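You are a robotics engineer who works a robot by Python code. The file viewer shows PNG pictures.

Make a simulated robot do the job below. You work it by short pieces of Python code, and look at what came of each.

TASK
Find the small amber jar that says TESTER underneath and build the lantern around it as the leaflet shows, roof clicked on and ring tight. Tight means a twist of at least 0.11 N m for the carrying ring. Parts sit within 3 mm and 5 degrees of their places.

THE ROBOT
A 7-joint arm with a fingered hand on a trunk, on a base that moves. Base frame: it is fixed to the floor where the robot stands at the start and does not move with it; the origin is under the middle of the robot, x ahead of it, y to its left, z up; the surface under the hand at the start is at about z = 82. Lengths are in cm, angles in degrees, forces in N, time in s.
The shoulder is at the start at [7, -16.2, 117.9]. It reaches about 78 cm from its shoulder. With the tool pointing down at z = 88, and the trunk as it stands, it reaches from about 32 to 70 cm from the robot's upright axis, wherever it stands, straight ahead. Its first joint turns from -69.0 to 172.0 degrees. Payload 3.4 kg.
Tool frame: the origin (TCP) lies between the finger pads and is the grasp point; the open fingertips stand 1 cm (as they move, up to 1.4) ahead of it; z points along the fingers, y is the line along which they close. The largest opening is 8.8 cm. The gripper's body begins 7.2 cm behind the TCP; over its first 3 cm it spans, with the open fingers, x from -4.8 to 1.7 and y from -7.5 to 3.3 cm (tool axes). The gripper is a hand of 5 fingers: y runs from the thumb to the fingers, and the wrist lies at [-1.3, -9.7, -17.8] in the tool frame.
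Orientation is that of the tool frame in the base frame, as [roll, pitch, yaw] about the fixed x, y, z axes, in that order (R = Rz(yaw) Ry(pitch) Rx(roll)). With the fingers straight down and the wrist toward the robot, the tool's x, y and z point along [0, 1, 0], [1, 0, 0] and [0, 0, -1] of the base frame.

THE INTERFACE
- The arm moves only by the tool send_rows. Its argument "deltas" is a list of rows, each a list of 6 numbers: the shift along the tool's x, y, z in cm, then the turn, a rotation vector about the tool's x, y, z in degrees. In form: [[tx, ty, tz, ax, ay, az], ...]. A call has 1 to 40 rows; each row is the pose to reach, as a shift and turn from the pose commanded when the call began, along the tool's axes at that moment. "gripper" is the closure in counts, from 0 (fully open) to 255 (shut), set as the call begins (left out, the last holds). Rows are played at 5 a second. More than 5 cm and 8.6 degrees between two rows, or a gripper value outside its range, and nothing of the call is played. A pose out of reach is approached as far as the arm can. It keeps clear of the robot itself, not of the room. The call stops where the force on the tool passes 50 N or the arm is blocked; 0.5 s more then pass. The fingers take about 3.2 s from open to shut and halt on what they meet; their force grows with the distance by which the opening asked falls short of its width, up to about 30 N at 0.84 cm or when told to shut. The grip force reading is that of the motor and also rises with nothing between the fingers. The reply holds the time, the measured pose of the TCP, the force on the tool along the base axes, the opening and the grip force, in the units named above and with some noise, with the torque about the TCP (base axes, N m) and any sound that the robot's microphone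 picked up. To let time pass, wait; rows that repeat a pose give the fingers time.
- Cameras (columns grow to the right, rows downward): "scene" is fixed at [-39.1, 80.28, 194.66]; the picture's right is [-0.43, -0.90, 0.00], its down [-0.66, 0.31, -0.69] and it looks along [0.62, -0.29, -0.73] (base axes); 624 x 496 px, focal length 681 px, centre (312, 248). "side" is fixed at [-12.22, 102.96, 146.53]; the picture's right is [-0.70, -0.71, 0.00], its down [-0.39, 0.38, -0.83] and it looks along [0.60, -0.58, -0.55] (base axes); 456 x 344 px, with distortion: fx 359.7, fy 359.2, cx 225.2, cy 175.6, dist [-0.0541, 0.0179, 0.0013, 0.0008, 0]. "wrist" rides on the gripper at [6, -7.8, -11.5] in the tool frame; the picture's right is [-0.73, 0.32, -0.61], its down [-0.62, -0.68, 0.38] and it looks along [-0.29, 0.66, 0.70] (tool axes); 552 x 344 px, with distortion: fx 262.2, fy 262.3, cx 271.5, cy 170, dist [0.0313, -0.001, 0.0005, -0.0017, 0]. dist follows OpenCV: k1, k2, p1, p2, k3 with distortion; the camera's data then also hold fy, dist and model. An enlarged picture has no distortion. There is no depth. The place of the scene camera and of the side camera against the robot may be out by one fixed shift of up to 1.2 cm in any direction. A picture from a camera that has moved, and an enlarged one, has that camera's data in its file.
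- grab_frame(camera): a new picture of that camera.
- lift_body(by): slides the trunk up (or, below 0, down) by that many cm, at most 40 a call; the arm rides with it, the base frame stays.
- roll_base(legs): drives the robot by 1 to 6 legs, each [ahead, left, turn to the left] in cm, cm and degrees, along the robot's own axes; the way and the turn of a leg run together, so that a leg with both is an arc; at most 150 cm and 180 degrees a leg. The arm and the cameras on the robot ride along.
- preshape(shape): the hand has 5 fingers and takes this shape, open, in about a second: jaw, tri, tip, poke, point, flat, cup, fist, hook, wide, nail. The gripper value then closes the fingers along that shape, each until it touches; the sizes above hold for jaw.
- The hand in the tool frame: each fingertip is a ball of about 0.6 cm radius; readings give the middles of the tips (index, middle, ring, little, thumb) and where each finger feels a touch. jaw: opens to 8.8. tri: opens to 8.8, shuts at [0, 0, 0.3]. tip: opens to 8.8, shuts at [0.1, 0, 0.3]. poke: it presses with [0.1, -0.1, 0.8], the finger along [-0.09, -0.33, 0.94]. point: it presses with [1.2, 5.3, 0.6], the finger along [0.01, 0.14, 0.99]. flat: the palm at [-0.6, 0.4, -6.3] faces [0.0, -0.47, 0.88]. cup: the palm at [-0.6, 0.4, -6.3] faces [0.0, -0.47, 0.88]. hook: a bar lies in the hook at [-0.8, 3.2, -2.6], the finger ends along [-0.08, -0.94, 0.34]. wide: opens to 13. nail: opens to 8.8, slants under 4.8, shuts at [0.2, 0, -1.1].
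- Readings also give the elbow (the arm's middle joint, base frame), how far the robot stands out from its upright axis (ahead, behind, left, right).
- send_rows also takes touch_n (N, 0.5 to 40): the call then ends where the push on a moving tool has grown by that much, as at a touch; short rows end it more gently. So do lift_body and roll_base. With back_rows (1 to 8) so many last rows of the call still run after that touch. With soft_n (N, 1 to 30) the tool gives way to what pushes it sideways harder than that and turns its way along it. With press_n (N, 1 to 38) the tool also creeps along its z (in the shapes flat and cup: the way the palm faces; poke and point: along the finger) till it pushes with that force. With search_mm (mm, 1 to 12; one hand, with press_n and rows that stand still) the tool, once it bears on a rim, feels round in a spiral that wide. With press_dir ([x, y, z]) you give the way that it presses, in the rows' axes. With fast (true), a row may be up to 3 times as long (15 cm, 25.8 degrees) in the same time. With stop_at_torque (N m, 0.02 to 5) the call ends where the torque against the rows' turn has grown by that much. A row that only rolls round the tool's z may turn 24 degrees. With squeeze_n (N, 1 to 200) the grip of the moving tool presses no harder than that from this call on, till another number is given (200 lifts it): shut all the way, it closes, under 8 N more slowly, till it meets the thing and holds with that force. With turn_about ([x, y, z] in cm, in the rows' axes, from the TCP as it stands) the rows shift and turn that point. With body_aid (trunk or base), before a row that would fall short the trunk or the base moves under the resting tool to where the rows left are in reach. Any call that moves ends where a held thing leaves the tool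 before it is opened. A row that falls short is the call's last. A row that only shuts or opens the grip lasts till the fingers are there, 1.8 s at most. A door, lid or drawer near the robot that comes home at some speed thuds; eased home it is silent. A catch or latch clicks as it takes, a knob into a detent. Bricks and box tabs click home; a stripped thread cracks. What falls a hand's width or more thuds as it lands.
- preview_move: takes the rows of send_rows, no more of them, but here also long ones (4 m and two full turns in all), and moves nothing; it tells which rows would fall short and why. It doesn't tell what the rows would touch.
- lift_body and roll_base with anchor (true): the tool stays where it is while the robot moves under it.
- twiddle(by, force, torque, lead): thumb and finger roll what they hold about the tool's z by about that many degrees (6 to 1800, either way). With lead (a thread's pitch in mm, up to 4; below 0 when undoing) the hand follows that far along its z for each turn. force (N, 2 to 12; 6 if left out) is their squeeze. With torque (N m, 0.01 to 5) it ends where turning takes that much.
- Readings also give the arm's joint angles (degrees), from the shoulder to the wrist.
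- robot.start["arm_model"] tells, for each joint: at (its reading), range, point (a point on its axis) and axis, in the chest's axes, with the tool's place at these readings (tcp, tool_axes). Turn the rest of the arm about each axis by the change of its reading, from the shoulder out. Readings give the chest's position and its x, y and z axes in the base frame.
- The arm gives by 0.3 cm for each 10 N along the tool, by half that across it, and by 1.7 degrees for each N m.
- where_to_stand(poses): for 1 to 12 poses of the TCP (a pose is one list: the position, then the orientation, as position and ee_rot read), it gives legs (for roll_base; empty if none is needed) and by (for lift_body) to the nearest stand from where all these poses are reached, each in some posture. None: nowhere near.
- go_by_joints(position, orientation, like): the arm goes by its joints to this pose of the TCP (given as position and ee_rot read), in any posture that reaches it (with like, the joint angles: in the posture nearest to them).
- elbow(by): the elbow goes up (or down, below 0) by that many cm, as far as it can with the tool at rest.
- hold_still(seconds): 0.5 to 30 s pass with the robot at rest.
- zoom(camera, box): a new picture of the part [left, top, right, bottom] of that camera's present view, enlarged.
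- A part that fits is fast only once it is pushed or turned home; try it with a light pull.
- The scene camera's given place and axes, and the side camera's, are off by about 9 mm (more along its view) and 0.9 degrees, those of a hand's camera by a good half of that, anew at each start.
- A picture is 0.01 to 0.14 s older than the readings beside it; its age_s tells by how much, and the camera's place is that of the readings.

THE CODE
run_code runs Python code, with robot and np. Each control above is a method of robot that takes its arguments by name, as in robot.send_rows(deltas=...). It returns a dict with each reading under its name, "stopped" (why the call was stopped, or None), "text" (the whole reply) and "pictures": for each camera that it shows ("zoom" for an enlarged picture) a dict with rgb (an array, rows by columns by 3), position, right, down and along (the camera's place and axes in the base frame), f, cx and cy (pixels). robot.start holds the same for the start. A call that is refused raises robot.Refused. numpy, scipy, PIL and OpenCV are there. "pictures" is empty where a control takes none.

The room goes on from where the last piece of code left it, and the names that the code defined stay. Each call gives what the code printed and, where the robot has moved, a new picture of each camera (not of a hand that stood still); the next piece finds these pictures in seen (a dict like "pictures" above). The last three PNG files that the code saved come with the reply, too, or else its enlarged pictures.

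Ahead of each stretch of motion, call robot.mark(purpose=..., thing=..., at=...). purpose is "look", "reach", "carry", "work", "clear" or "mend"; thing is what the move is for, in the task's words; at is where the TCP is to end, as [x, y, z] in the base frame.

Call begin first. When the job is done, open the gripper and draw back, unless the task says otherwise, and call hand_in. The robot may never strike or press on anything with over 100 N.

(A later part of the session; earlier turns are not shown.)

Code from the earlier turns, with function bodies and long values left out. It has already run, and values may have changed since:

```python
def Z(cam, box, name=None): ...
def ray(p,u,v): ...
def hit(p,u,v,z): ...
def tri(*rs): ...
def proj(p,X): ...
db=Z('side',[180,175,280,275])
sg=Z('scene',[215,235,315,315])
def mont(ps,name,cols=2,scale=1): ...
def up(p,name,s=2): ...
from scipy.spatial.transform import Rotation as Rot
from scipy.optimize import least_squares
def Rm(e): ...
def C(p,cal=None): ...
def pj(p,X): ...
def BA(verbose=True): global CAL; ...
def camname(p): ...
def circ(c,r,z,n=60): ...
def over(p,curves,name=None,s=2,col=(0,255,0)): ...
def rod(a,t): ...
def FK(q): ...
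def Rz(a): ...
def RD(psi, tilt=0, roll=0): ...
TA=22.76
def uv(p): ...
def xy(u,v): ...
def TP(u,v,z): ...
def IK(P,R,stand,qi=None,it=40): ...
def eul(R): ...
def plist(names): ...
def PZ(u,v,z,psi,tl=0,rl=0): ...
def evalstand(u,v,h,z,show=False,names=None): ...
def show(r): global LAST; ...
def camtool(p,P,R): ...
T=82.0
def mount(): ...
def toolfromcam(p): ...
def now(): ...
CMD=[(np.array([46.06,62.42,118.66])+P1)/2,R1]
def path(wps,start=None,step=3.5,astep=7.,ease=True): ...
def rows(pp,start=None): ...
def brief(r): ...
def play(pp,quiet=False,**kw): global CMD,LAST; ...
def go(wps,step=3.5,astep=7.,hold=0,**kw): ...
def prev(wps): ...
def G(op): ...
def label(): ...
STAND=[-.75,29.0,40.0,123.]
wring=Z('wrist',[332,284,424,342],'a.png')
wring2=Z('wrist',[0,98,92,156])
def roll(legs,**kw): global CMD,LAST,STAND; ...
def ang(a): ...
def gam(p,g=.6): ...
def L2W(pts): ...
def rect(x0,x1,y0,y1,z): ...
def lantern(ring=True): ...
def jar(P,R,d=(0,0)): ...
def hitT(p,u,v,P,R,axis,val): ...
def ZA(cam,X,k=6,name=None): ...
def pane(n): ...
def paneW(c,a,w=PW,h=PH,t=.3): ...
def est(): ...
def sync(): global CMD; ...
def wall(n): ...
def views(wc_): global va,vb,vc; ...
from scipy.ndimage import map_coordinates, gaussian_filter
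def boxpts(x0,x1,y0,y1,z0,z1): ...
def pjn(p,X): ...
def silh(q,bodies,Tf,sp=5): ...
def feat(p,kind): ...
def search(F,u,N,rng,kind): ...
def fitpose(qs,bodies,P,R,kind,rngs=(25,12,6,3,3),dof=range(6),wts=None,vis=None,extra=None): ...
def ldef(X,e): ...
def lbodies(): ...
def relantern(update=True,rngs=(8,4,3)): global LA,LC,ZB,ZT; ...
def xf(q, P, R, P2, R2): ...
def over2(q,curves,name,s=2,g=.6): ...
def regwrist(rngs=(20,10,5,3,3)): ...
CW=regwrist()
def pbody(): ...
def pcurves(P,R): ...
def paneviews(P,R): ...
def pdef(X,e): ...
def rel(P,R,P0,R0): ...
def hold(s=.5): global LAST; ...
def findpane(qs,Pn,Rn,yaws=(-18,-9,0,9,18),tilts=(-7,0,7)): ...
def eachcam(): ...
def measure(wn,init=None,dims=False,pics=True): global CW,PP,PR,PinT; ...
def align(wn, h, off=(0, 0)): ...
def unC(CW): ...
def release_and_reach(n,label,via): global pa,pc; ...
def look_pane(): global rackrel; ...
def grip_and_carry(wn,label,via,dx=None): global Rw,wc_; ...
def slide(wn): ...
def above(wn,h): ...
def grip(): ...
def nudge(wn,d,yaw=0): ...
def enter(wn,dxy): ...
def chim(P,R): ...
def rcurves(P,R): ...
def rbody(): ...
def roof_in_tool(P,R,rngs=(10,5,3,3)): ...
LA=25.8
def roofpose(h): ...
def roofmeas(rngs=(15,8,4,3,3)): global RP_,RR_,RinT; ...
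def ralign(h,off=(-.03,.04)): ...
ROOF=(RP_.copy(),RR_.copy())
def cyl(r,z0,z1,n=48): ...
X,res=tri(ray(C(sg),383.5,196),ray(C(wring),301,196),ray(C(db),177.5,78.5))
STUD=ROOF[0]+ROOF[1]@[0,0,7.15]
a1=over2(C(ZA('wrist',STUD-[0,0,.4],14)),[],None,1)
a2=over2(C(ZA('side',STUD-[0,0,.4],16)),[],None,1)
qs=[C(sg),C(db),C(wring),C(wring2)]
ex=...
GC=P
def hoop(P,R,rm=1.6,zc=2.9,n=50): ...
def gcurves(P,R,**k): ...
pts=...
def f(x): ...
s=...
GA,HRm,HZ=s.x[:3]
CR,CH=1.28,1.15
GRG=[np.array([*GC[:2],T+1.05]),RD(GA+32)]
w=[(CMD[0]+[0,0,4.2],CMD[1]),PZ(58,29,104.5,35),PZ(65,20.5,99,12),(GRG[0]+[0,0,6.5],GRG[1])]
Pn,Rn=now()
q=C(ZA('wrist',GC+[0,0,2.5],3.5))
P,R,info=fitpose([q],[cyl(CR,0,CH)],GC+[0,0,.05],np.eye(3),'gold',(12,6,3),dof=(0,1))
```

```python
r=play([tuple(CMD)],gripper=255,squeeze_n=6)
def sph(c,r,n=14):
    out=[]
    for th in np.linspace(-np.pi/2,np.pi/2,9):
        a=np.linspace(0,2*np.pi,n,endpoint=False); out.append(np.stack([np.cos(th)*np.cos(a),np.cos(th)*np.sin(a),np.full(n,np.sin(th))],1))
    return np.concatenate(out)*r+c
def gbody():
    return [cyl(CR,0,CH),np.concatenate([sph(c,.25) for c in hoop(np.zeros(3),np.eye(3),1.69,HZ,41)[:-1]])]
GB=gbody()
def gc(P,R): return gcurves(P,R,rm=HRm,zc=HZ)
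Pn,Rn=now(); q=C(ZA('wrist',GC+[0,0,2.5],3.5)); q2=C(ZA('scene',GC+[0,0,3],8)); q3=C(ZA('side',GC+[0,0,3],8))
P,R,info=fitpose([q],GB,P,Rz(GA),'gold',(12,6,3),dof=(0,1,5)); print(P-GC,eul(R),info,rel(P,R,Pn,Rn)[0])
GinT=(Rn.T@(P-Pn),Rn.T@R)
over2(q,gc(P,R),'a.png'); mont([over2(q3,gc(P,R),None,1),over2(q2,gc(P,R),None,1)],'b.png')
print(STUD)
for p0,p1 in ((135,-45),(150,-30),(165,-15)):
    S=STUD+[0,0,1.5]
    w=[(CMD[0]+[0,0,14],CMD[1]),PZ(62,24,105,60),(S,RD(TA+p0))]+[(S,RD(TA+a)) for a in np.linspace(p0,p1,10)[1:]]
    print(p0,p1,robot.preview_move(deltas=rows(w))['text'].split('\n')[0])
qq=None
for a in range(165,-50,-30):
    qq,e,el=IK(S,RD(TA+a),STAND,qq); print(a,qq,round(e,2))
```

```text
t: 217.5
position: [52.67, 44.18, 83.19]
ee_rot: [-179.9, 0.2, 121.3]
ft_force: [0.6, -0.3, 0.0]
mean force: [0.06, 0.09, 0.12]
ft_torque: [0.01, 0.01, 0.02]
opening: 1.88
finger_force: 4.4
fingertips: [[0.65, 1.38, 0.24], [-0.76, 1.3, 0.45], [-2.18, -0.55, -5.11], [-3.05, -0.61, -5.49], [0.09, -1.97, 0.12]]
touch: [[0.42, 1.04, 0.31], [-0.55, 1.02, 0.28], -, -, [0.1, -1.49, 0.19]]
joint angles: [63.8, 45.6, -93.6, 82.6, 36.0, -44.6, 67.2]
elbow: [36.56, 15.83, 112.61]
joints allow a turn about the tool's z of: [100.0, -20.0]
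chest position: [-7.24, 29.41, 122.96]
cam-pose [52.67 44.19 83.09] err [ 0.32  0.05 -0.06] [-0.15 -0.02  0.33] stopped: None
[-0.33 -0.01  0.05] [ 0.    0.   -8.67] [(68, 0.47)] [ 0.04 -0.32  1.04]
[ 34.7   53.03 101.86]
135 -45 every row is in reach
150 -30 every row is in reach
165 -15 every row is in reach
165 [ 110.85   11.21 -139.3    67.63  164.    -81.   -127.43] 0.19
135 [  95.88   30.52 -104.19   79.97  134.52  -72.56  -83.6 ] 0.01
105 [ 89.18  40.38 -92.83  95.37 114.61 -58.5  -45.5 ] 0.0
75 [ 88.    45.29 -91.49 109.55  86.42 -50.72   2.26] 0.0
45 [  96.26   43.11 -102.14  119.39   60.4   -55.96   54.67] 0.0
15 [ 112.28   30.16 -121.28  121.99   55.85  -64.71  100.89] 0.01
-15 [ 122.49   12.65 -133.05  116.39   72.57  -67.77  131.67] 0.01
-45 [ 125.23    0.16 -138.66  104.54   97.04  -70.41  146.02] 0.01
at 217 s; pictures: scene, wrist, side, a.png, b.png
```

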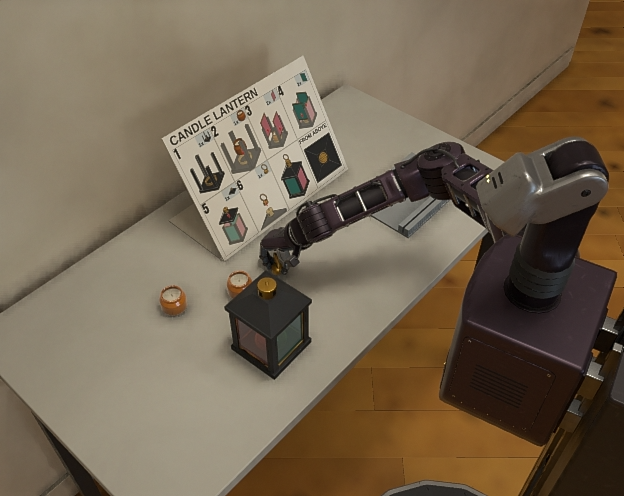

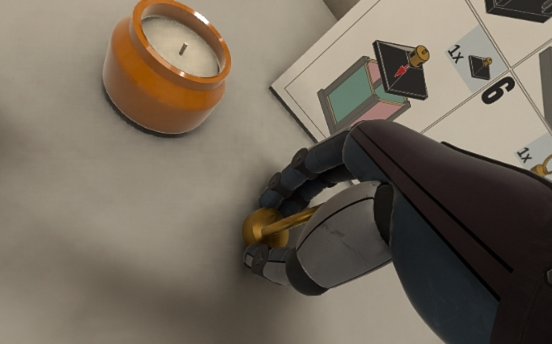

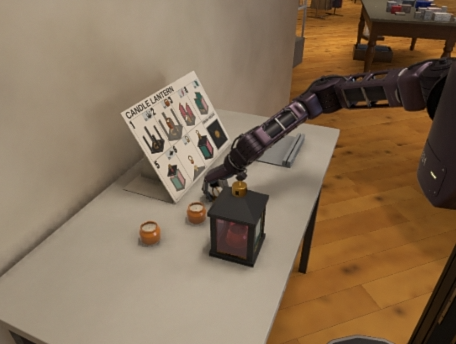

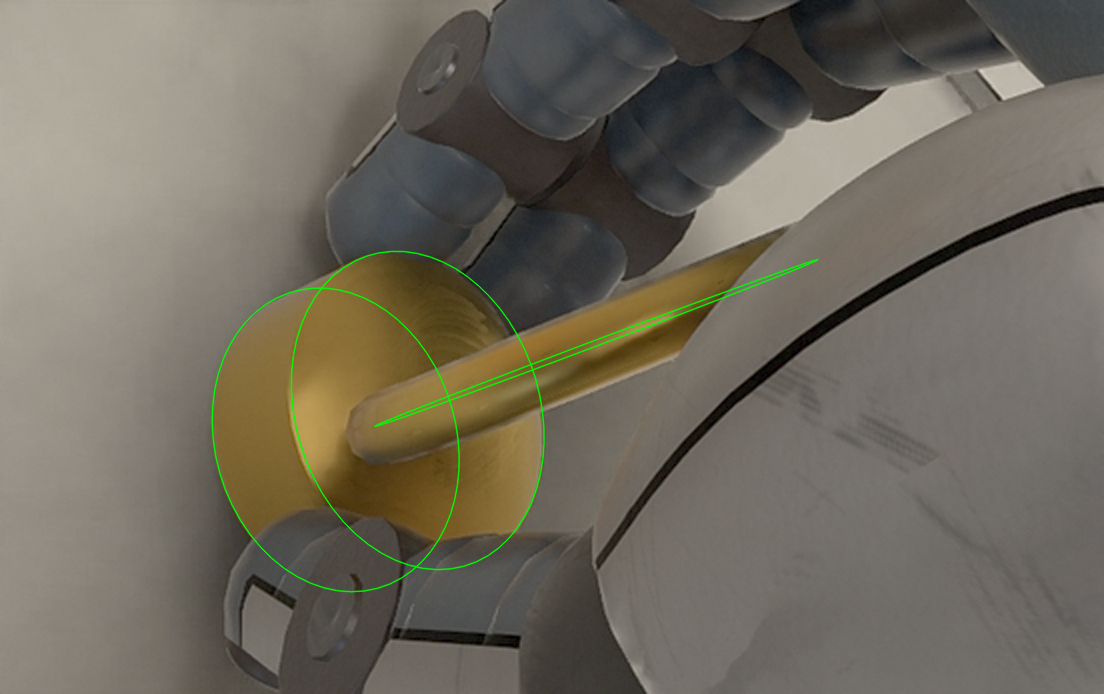

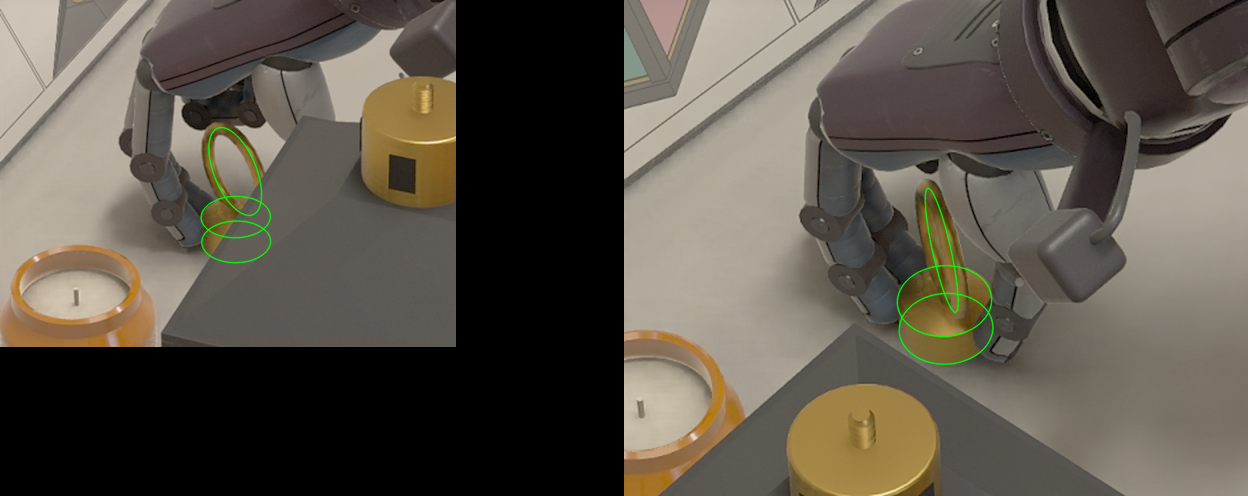

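```python
Rt=RD(TA+135); Pt=STUD+[0,0,.7]-Rt@GinT[0]
w=[(CMD[0]+[0,0,1.5],CMD[1]),(CMD[0]+[0,0,12],Rz(8)@CMD[1]),PZ(62,24,104,60),(Pt+[0,0,1.2]+[*xy(1.2,-1.5),0],Rz(-15)@Rt),(Pt,Rt)]
robot.mark(purpose='carry',thing='carrying ring onto the roof stud',at=[*map(float,Pt-[0,0,1])])
r=go(w,step=2.5,astep=6.5)
RBG=[cyl(1.67,4.2,6.32),cyl(.26,6.3,7.0,16)]
def regroof(rngs=(12,6,3,3)):
    P,R=ROOF; q=[C(ZA('wrist',P+[0,0,1],1.5))]
    P2,R2,info=fitpose(q,rbody(),P,R,'dark',rngs); print('wrist sees roof off by',P2-P,rel(P2,R2,P,R)[1],info)
    return lambda p: xf(C(p),P2,R2,P,R)
ROOF=(ROOF[0],Rz(LA-.5)); STUD=ROOF[0]+[0,0,7.15]
def ringmeas(rngs=(12,6,3,3),yaws=(0,)):
    global CW,GP_,GR_,GinT
    CW=regroof(); Pn,Rn=toolfromcam(unC(CW)); P,R=Pn+Rn@GinT[0],Rn@GinT[1]
    qs=[CW(ZA('wrist',P+[0,0,1.5],3.5)),C(ZA('side',P+[0,0,1.7],8)),C(ZA('scene',P+[0,0,1.7],8))]
    c=[fitpose(qs,GB,P,Rz(y)@R,'gold',rngs) for y in yaws]
    GP_,GR_,info=max(c,key=lambda a:sum(n/(1+e) for n,e in a[2])); print('ring-stud',GP_-STUD,'rpy',eul(GR_),'axis',np.degrees(GR_[:2,2]),info)
    GinT=(Rn.T@(GP_-Pn),Rn.T@GR_); print('in tool',GinT[0],'hoop dir',GinT[1][:,0])
    cs=gc(GP_,GR_)+chim(*ROOF)[1:]
    over2(qs[0],cs,'a.png'); over2(qs[1],cs,'b.png'); over2(qs[2],cs,'c.png',s=2)
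ringmeas()
```

```text
t: 222.8
position: [34.36, 53.27, 103.5]
ee_rot: [179.9, -0.1, -112.1]
ft_force: [-0.2, 0.5, -0.2]
ft_torque: [0.04, -0.01, 0.03]
opening: 1.73
finger_force: 5.8
fingertips: [[0.76, 1.35, 0.46], [-0.76, 1.3, 0.45], [-2.11, -0.34, -5.45], [-3.08, -0.45, -5.86], [0.07, -1.91, 0.2]]
touch: [[0.49, 1.03, 0.42], [-0.53, 1.01, 0.35], -, -, [0.02, -1.52, 0.22]]
joint angles: [88.4, 31.3, -91.4, 80.5, 125.2, -78.3, -78.2]
elbow: [38.56, 24.93, 122.59]
joints allow a turn about the tool's z of: [60.0, -20.0]
chest position: [-7.05, 29.55, 123.41]
cam-pose [ 34.28  53.13 103.5 ] err [-0.14 -0.06 -0.11] [-0.08  0.09  0.06] stopped: None
wrist sees roof off by [-0.05 -0.21 -0.03] [-0.15  0.05 -0.1 ] [(123, 0.03)]
ring-stud [-0.12  0.24  0.5 ] rpy [ -1.37   2.16 120.34] axis [-2.28  1.17] [(54, 0.09), (27, 0.4)]
in tool [-0.05 -0.28  1.16] hoop dir [-0.61  0.79  0.04]
at 223 s; pictures: scene, wrist, side, a.png, b.png, c.png
```

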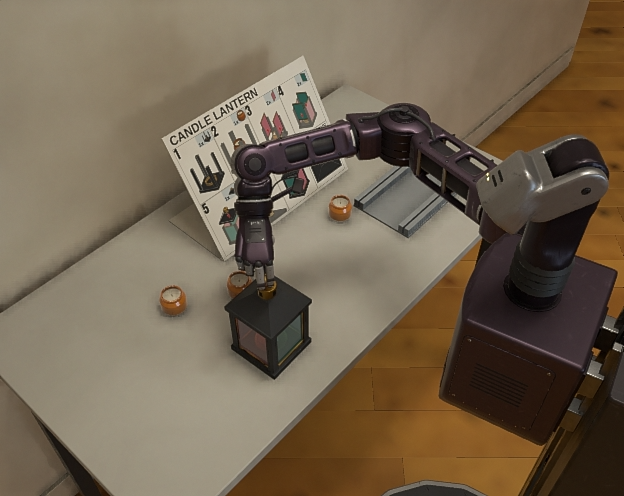

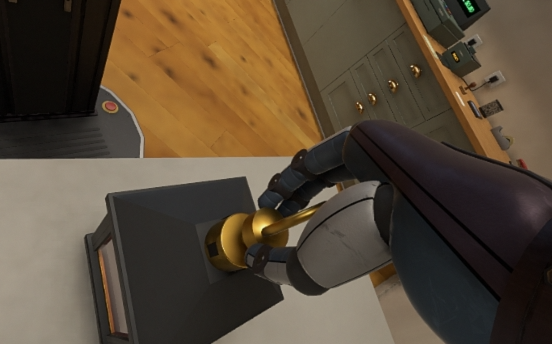

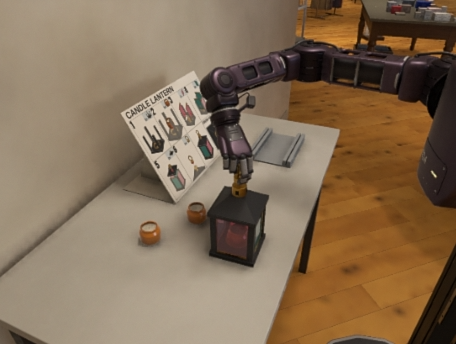

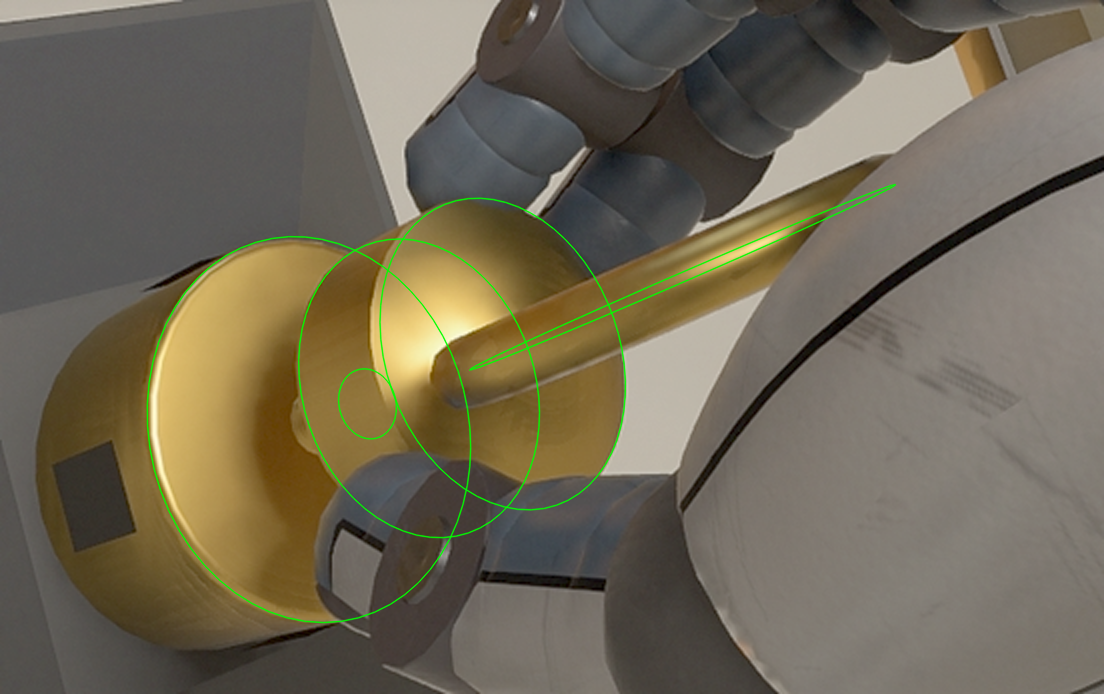

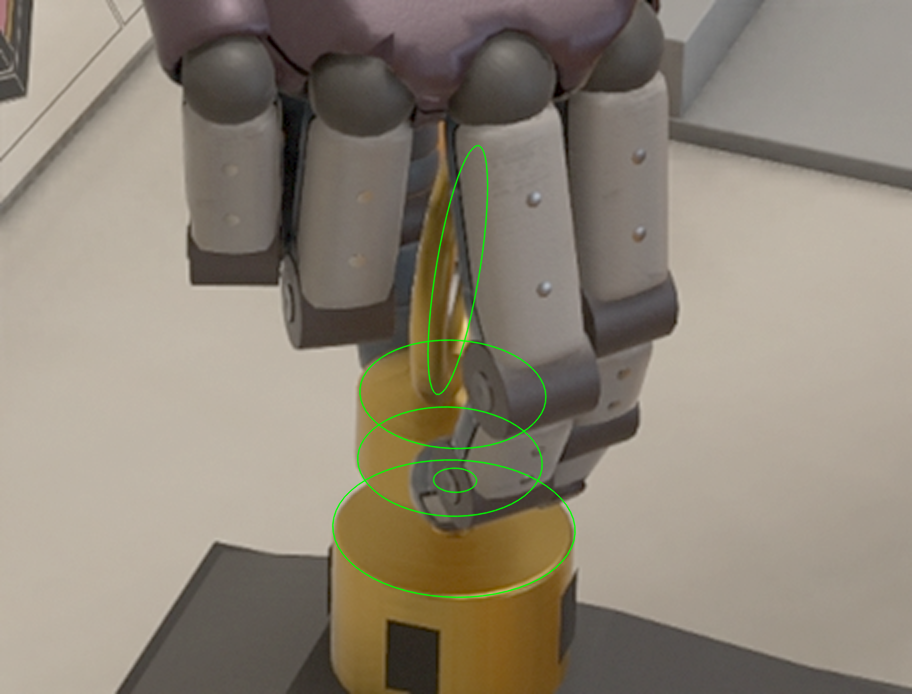

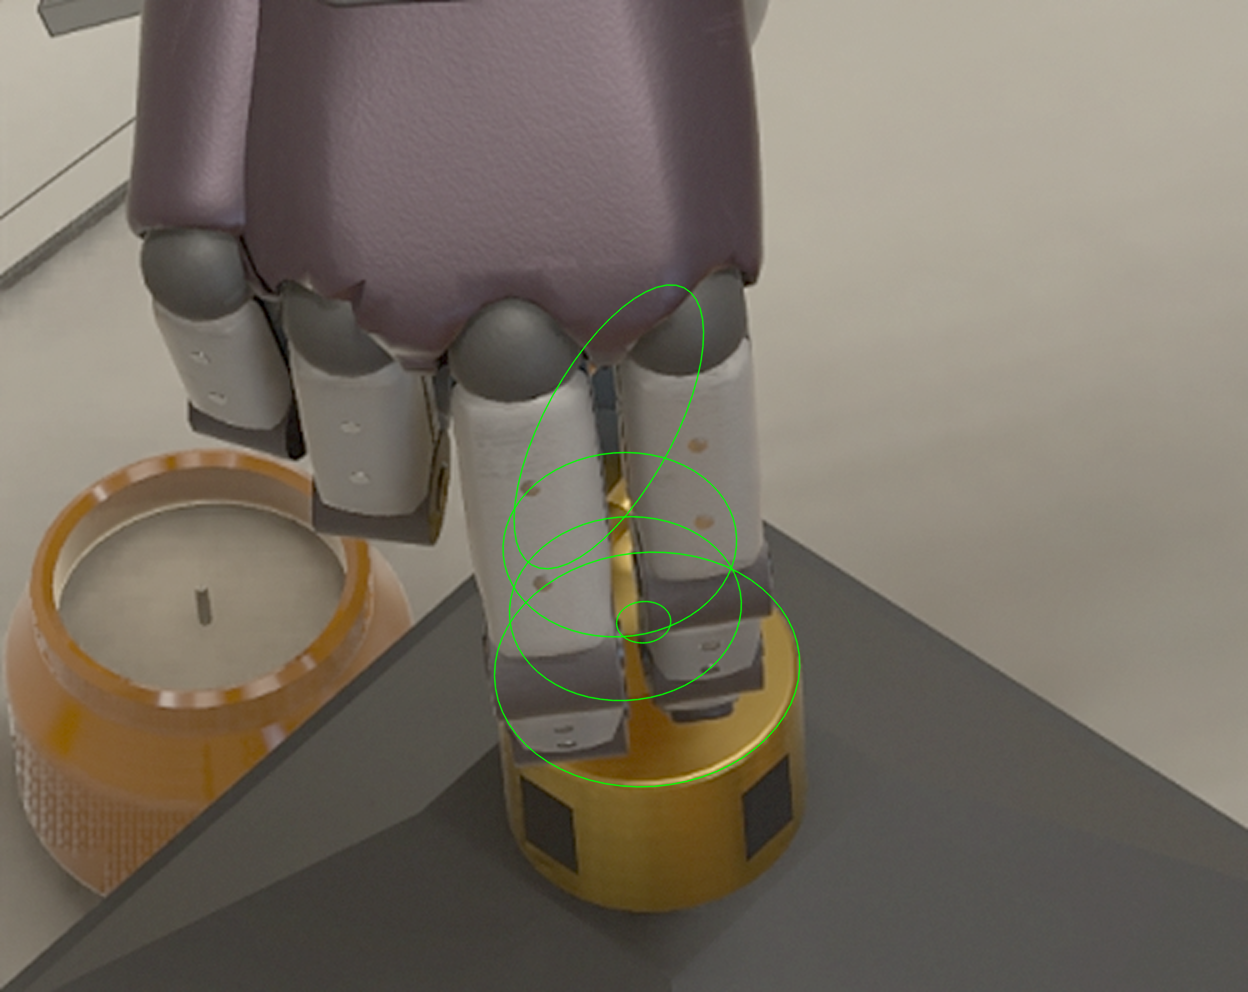

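```python
def gsearch(q,u,N,rng):
    im=gaussian_filter(np.sqrt(q['rgb'].astype(float)),(.7,.7,0)); s=np.arange(-rng-1,rng+1.01,.25); pts=u[:,None]+N[:,None]*s[None,:,None]
    v=np.stack([map_coordinates(im[...,c],[pts[...,1],pts[...,0]],order=1,mode='nearest') for c in range(3)],-1)
    g=np.linalg.norm(v[:,8:]-v[:,:-8],axis=-1); ss=s[4:-4]; sc=g*np.exp(-.5*(ss/rng)**2); k=sc.argmax(1)
    return ss[k],g[np.arange(len(u)),k]>.7
def collarfit(q,P,R,Rn,dof=(0,1,2,3,4),dims=False,rngs=(7,4,2,2),hoopw=True):
    a=np.linspace(0,2*np.pi,120,endpoint=False); U=np.stack([np.cos(a),np.sin(a),0*a],1)
    az=np.degrees(np.arctan2(*(U@R.T@Rn)[:,[1,0]].T))   # azimuth in the tool frame
    top=U[(az>-35)|(az<-150)]+[0,0,1]; bot=U[(az>-45)&(az<25)]; X0=np.concatenate([top,bot]); d=np.array([CR,CH]); dof=list(dof); F=feat(q,'gold')
    for rng in rngs:
        X=X0*[d[0],d[0],d[1]]; u=pjn(q,X@R.T+P); t=pjn(q,(X+.01*np.cross([0,0,1],X))@R.T+P)-u; N=t[:,::-1]*[1,-1]; N/=np.linalg.norm(N,axis=1)[:,None]
        s,ok=gsearch(q,u,N,rng); tg=u+N*s[:,None]
        Xh,Nh=silh(q,GB[1:],lambda B:B@R.T+P); uh=pjn(q,Xh@R.T+P); sh_,okh=gsearch(q,uh,Nh,rng+1); th=uh+Nh*sh_[:,None]
        def un(x):
            y=np.zeros(6);y[dof]=x[:len(dof)]; return P+y[:3],Rot.from_rotvec(np.radians(y[3:])).as_matrix()@R,(d+x[len(dof):] if dims else d)
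        def f(x):
            P2,R2,e=un(x); return np.concatenate([((pjn(q,(X0*[e[0],e[0],e[1]])@R2.T+P2)-tg)*N).sum(1)[ok],.4*hoopw*((pjn(q,Xh@R2.T+P2)-th)*Nh).sum(1)[okh],.02*x])
        so=least_squares(f,np.zeros(len(dof)+2*dims),loss='cauchy',f_scale=max(.5,rng/4)); P,R,d=un(so.x)
    return P,R,d,(ok.sum(),np.median(np.abs(so.fun[:ok.sum()])))
Pg,Rg=np.array([52.37,44.06,82.05]),Rz(-8.67)
a=collarfit(q,Pg,Rg,GRG[1],dof=(0,1,5),dims=True); print(a[0],eul(a[1]),a[2:]); CR,CH=a[2]; GB=gbody()
b=collarfit(q,a[0],a[1],GRG[1],dof=range(6)); print(b[0],eul(b[1]),b[2:])
Pn,Rn=toolfromcam(unC(CW)); qn=CW(ZA('wrist',GP_+[0,0,1.5],3.5))
for hw in (False,True):
    c=collarfit(qn,GP_,GR_,Rn,dof=range(6),hoopw=hw); print('ring-stud',c[0]-STUD,'axis',np.degrees(c[1][:2,2]),c[3],'in tool',Rn.T@(c[0]-Pn))
over2(qn,gc(*c[:2])+chim(*ROOF)[1:],'a.png'); over2(C(ZA('side',GP_+[0,0,1.7],8)),gc(*c[:2]),'b.png');
```

```text
[52.39 44.04 82.05] [ 0.    0.   -9.15] (array([1.3 , 1.07]), (np.int64(89), np.float64(0.22881019782843043)))
[52.38 44.03 82.05] [-0.93  0.45 -7.42] (array([1.3 , 1.07]), (np.int64(89), np.float64(0.2262274930385299)))
ring-stud [0.01 0.05 0.81] axis [-2.58 -0.23] (np.int64(91), np.float64(0.14585440601103095)) in tool [ 0.09 -0.47  0.85]
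ring-stud [-0.07  0.19  0.6 ] axis [-1.9  -0.04] (np.int64(91), np.float64(0.23449055217953313)) in tool [-0.02 -0.35  1.06]
at 223 s; pictures: a.png, b.png
```

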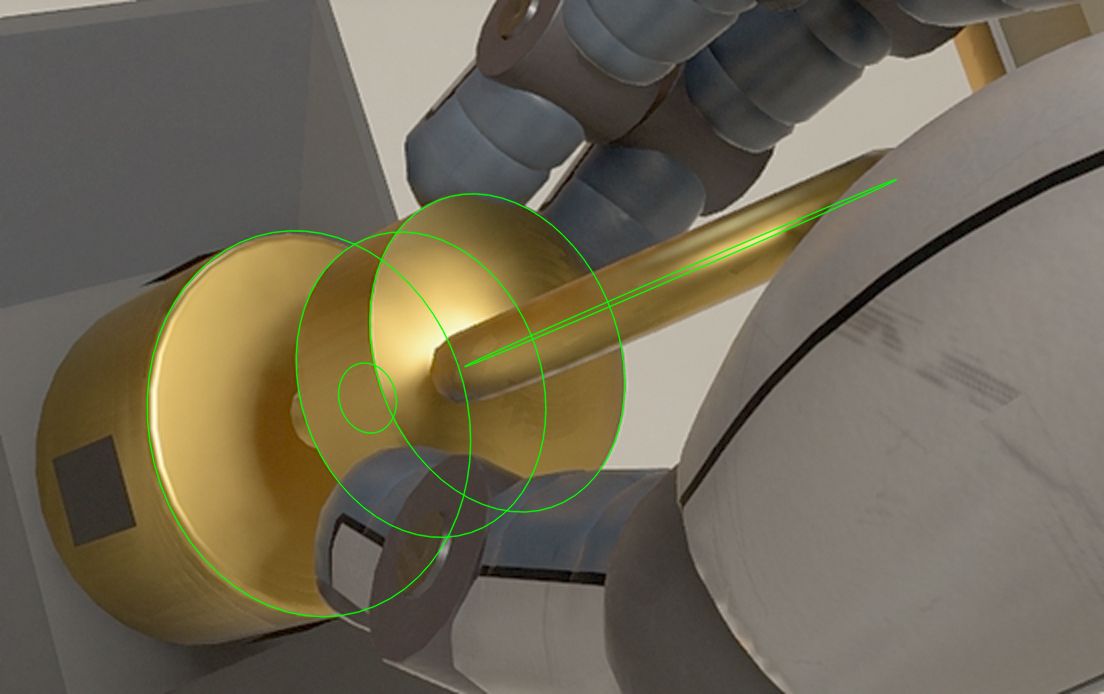

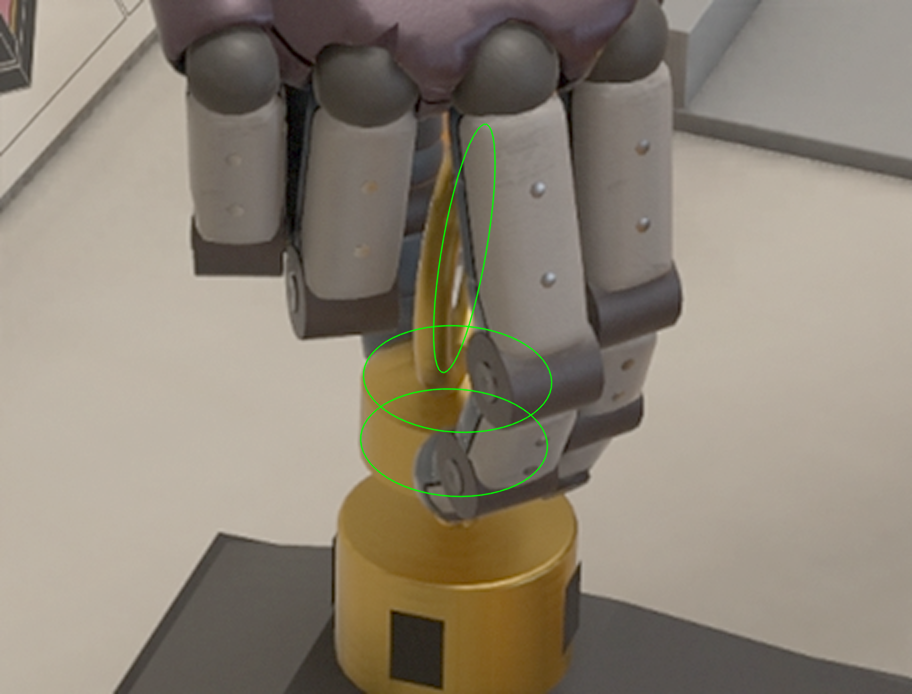

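```python
GP_,GR_=c[:2]; GinT=(Rn.T@(GP_-Pn),Rn.T@GR_)
def ringmeas(rngs=(10,7,4,2,2),fixed=True):
    global CW,GP_,GR_,GinT
    CW=regroof(); Pn,Rn=toolfromcam(unC(CW)); P,R=Pn+Rn@GinT[0],Rn@GinT[1]
    qn=CW(ZA('wrist',P+[0,0,1.2],3.5))
    GP_,GR_,_,info=collarfit(qn,P,R,Rn,dof=range(6),rngs=rngs); GinT=(Rn.T@(GP_-Pn),Rn.T@GR_)
    print('ring-stud',GP_-STUD,'axis',np.degrees(GR_[:2,2]),'yaw',round(eul(GR_)[2],1),info,'in tool',GinT[0],'| tcp-stud',Pn-STUD,'tool axis',np.degrees(-Rn[:2,2]))
    cs=gc(GP_,GR_)+chim(*ROOF)[2:]
    over2(qn,cs,'a.png'); mont([over2(C(ZA('side',GP_+[0,0,1.2],8)),cs,None,1),over2(C(ZA('scene',GP_+[0,0,1.2],10)),cs,None,1)],'b.png')
P,R=CMD; D=Rot.from_rotvec(np.radians([0,1.0,0])).as_matrix(); dP=np.array([.09,-.2,0]); R2=D@R
pp=[(P+dP+[0,0,-z],R2) for z in (.1,.3,.45,.6,.75,.9,1.05,1.2,1.35)]
r=play(pp,touch_n=2.5); ringmeas()
```

```text
t: 224.9
position: [34.62, 53.06, 102.53]
ee_rot: [179.2, 0.1, -112.0]
ft_force: [-0.7, -0.8, -1.2]
ft_torque: [0.0, 0.05, 0.01]
opening: 1.77
finger_force: 5.2
fingertips: [[0.84, 1.35, 0.28], [-0.76, 1.3, 0.45], [-2.15, -0.25, -5.38], [-3.0, -0.55, -5.82], [0.04, -1.94, 0.34]]
touch: [[0.51, 0.97, 0.29], [-0.55, 1.0, 0.39], -, -, [0.08, -1.48, 0.26]]
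joint angles: [89.9, 31.4, -96.2, 79.8, 128.4, -75.7, -81.3]
elbow: [38.57, 25.07, 123.04]
joints allow a turn about the tool's z of: [60.0, -20.0]
chest position: [-7.15, 29.4, 123.43]
stopped in row 8: the force on the tool changed by as much as was asked; the commanded pose now lies on the row's line, as far along as the tool got
cam-pose [ 34.56  53.1  102.68] err [0.05 0.11 0.43] [ 0.23 -0.28  0.14] stopped: stopped in row 8: the force on the tool changed by as much as was asked; the commanded pose now lies on the row's line, as far along as the tool got
wrist sees roof off by [ 0.03 -0.02  0.07] [-0.01  0.05 -0.04] [(118, 0.04)]
ring-stud [ 0.01 -0.02 -0.35] axis [-0.06 -0.24] yaw 119.0 (np.int64(93), np.float64(0.22845972434681258)) in tool [ 0.04 -0.27  1.09] | tcp-stud [-0.21  0.11  0.74] tool axis [ 0.68 -0.26]
at 225 s; pictures: scene, wrist, side, a.png, b.png
```

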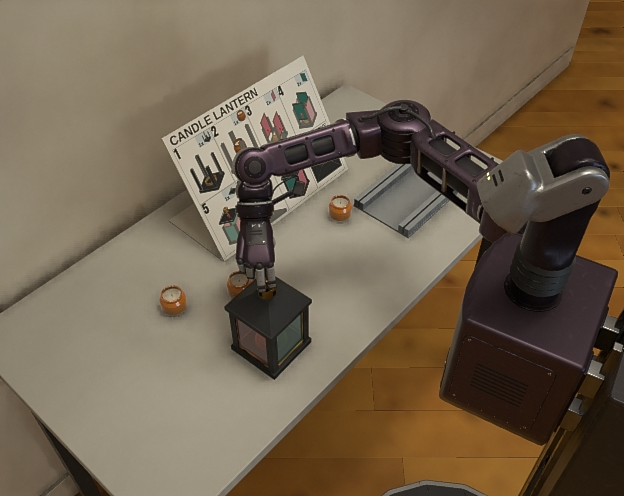

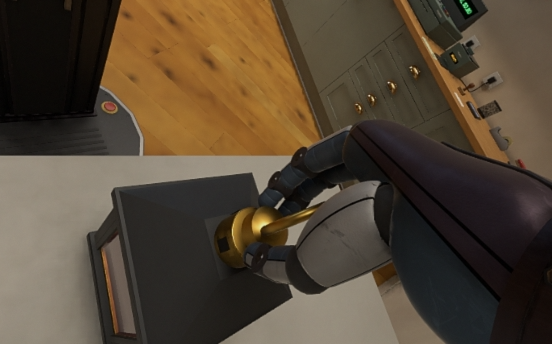

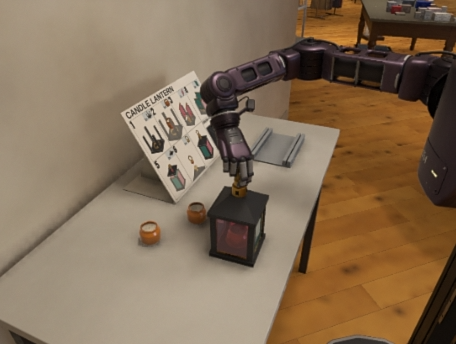

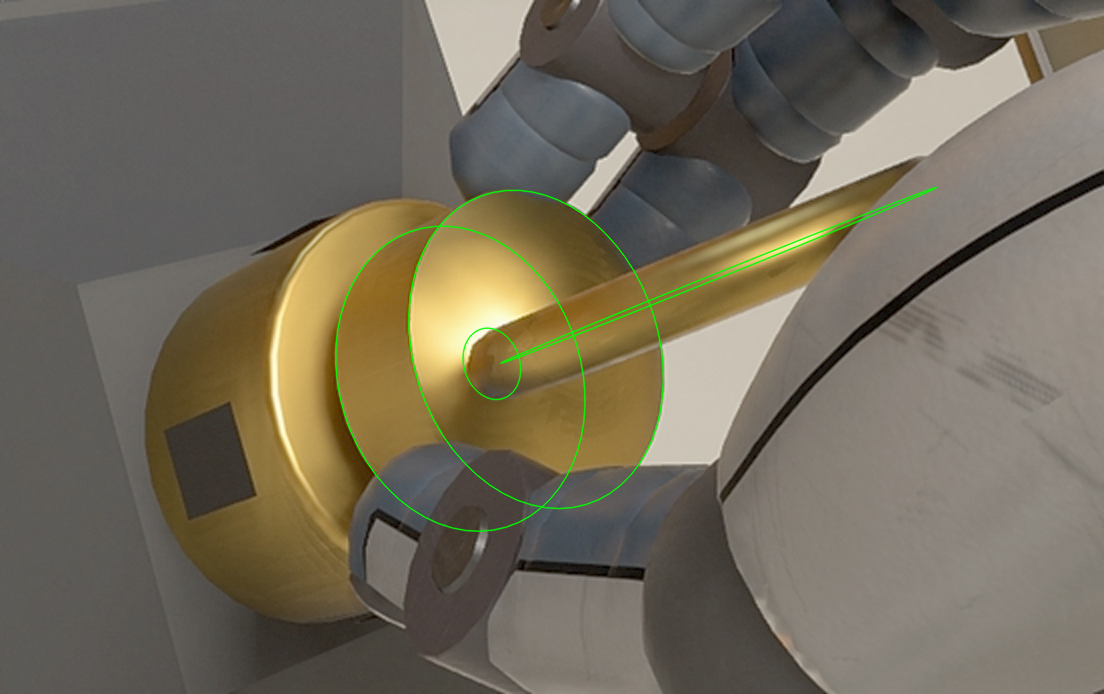

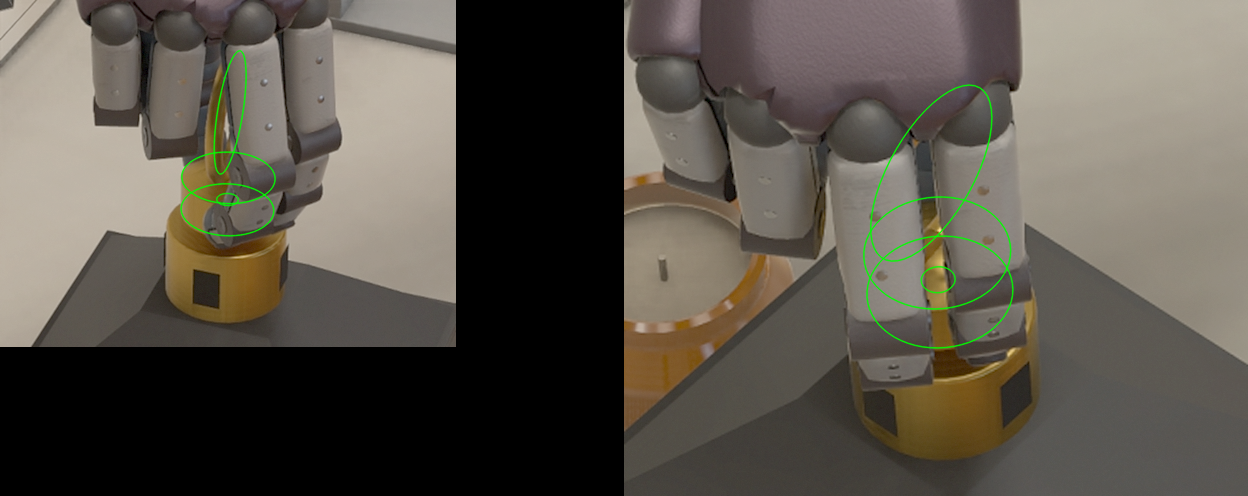

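```python
robot.mark(purpose='work',thing='screw the carrying ring onto the stud',at=[*map(float,CMD[0])])
def turnrows(deg,about,stepdeg=8.,dz=0):
    P,R=CMD; c=P+R@about; n=int(np.ceil(abs(deg)/stepdeg))
    return [(c+Rz(-a)@(P-c)+[0,0,-dz*a/deg],Rz(-a)@R) for a in np.linspace(0,deg,n+1)[1:]]
pp=turnrows(180,GinT[0])
r=play(pp,press_n=3,stop_at_torque=.1); ringmeas()
```

```text
t: 230.0
position: [35.21, 52.93, 102.46]
ee_rot: [179.3, 0.1, 67.7]
ft_force: [-2.4, 3.7, 1.3]
ft_torque: [-0.01, -0.01, 0.06]
opening: 1.67
finger_force: 5.7
fingertips: [[0.72, 1.28, 0.34], [-0.67, 1.16, 0.41], [-2.05, -0.46, -5.45], [-3.15, -0.44, -5.84], [-0.08, -2.02, 0.27]]
touch: [[0.63, 0.91, 0.27], [-0.61, 0.8, 0.46], -, -, [-0.04, -1.56, 0.23]]
joint angles: [116.6, 7.2, -129.7, 104.8, 87.7, -81.9, 147.7]
elbow: [32.0, 35.42, 135.68]
joints allow a turn about the tool's z of: [40.0, -100.0]
chest position: [-7.13, 29.6, 123.35]
cam-pose [ 35.13  52.83 102.45] err [ 0.13 -0.01 -0.23] [-0.17  0.19 -0.27] stopped: None
wrist sees roof off by [ 0.03  0.02 -0.04] [ 0.17 -0.07 -0.13] [(119, 0.03)]
ring-stud [-0.02  0.04 -0.38] axis [ 1.56 -0.33] yaw -58.6 (np.int64(90), np.float64(0.2556235103890575)) in tool [ 0.06 -0.46  0.99] | tcp-stud [ 0.37 -0.17  0.62] tool axis [-0.54  0.58]
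at 230 s; pictures: scene, wrist, side, a.png, b.png
```

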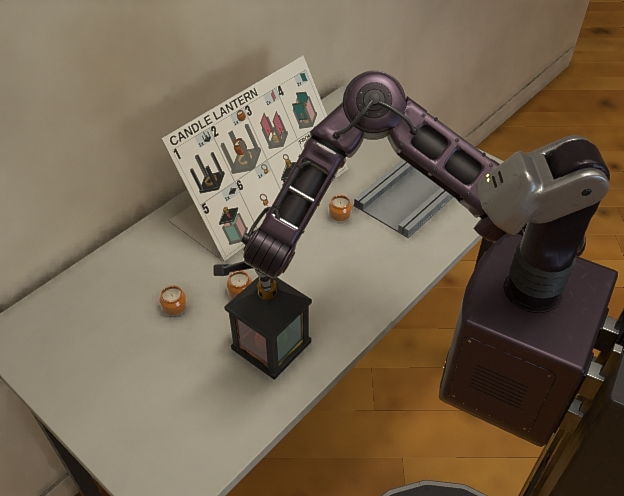

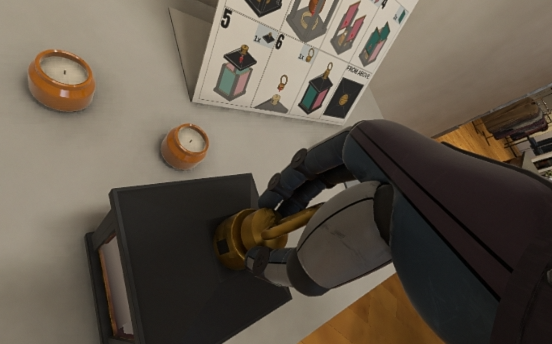

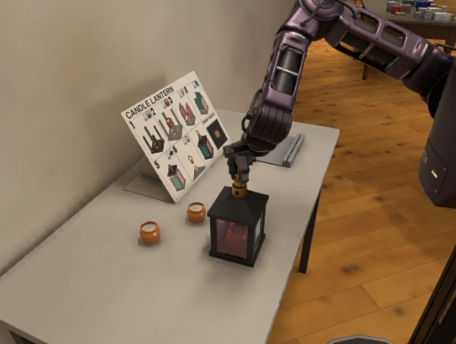

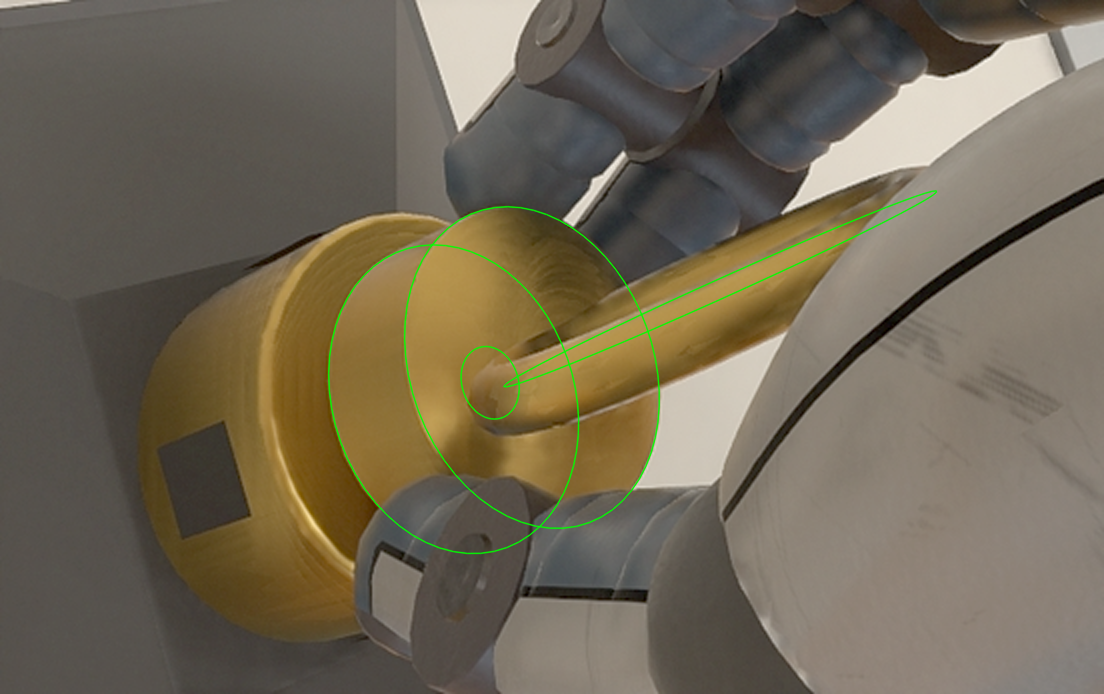

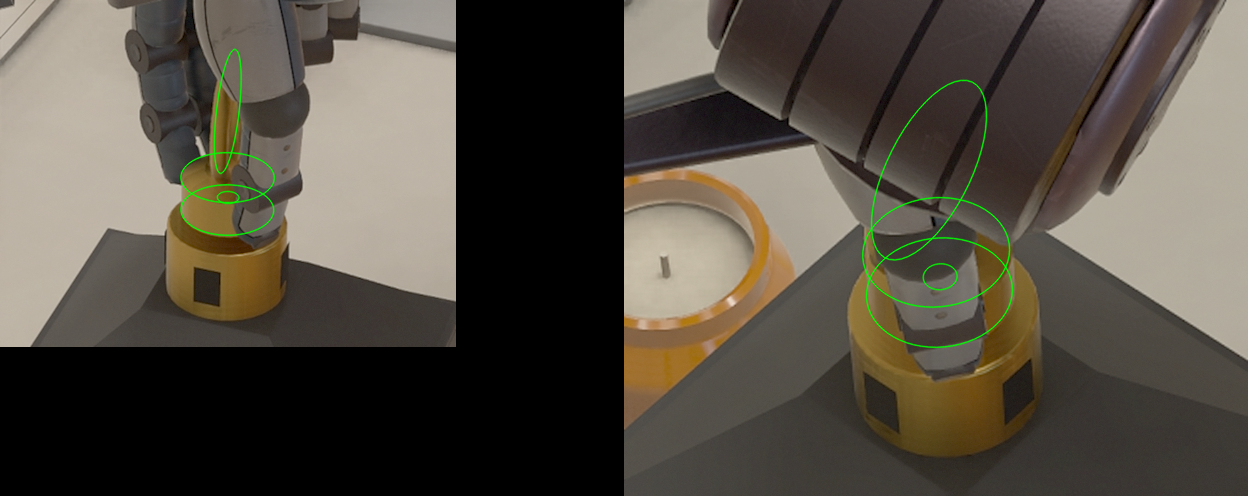

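```python
sync(); P,R=CMD; dP=np.array([-.1,.14,0])
r=play([(P+dP+[0,0,z],R) for z in (.12,.25,.33,.33,.33)]); ringmeas()
```

```text
t: 231.1
position: [34.97, 53.0, 102.72]
ee_rot: [179.3, 0.3, 68.0]
ft_force: [-1.0, -0.4, -2.7]
mean force: [-0.68, -0.31, -2.39]
ft_torque: [0.0, 0.0, 0.04]
opening: 1.63
finger_force: 6.3
fingertips: [[0.81, 1.24, 0.38], [-0.76, 1.29, 0.45], [-2.05, -0.46, -5.45], [-3.15, -0.44, -5.84], [-0.11, -1.91, 0.27]]
touch: [[0.44, 1.02, 0.31], [-0.61, 0.91, 0.47], -, -, [-0.02, -1.49, 0.2]]
joint angles: [119.3, 4.4, -133.3, 104.6, 90.5, -77.8, 147.5]
elbow: [30.64, 36.22, 136.99]
joints allow a turn about the tool's z of: [40.0, -100.0]
chest position: [-7.19, 29.49, 123.49]
cam-pose [ 35.    52.85 102.63] err [-0.07 -0.17 -0.16] [-0.16  0.08  0.38] stopped: None
wrist sees roof off by [-0.03 -0.06  0.05] [ 0.16 -0.01 -0.05] [(119, 0.03)]
ring-stud [-0.02  0.03 -0.38] axis [0.21 0.11] yaw -57.2 (np.int64(89), np.float64(0.2258879085140396)) in tool [-0.01 -0.34  1.09] | tcp-stud [ 0.29 -0.07  0.71] tool axis [-0.55  0.68]
at 231 s; pictures: scene, wrist, side, a.png, b.png
```

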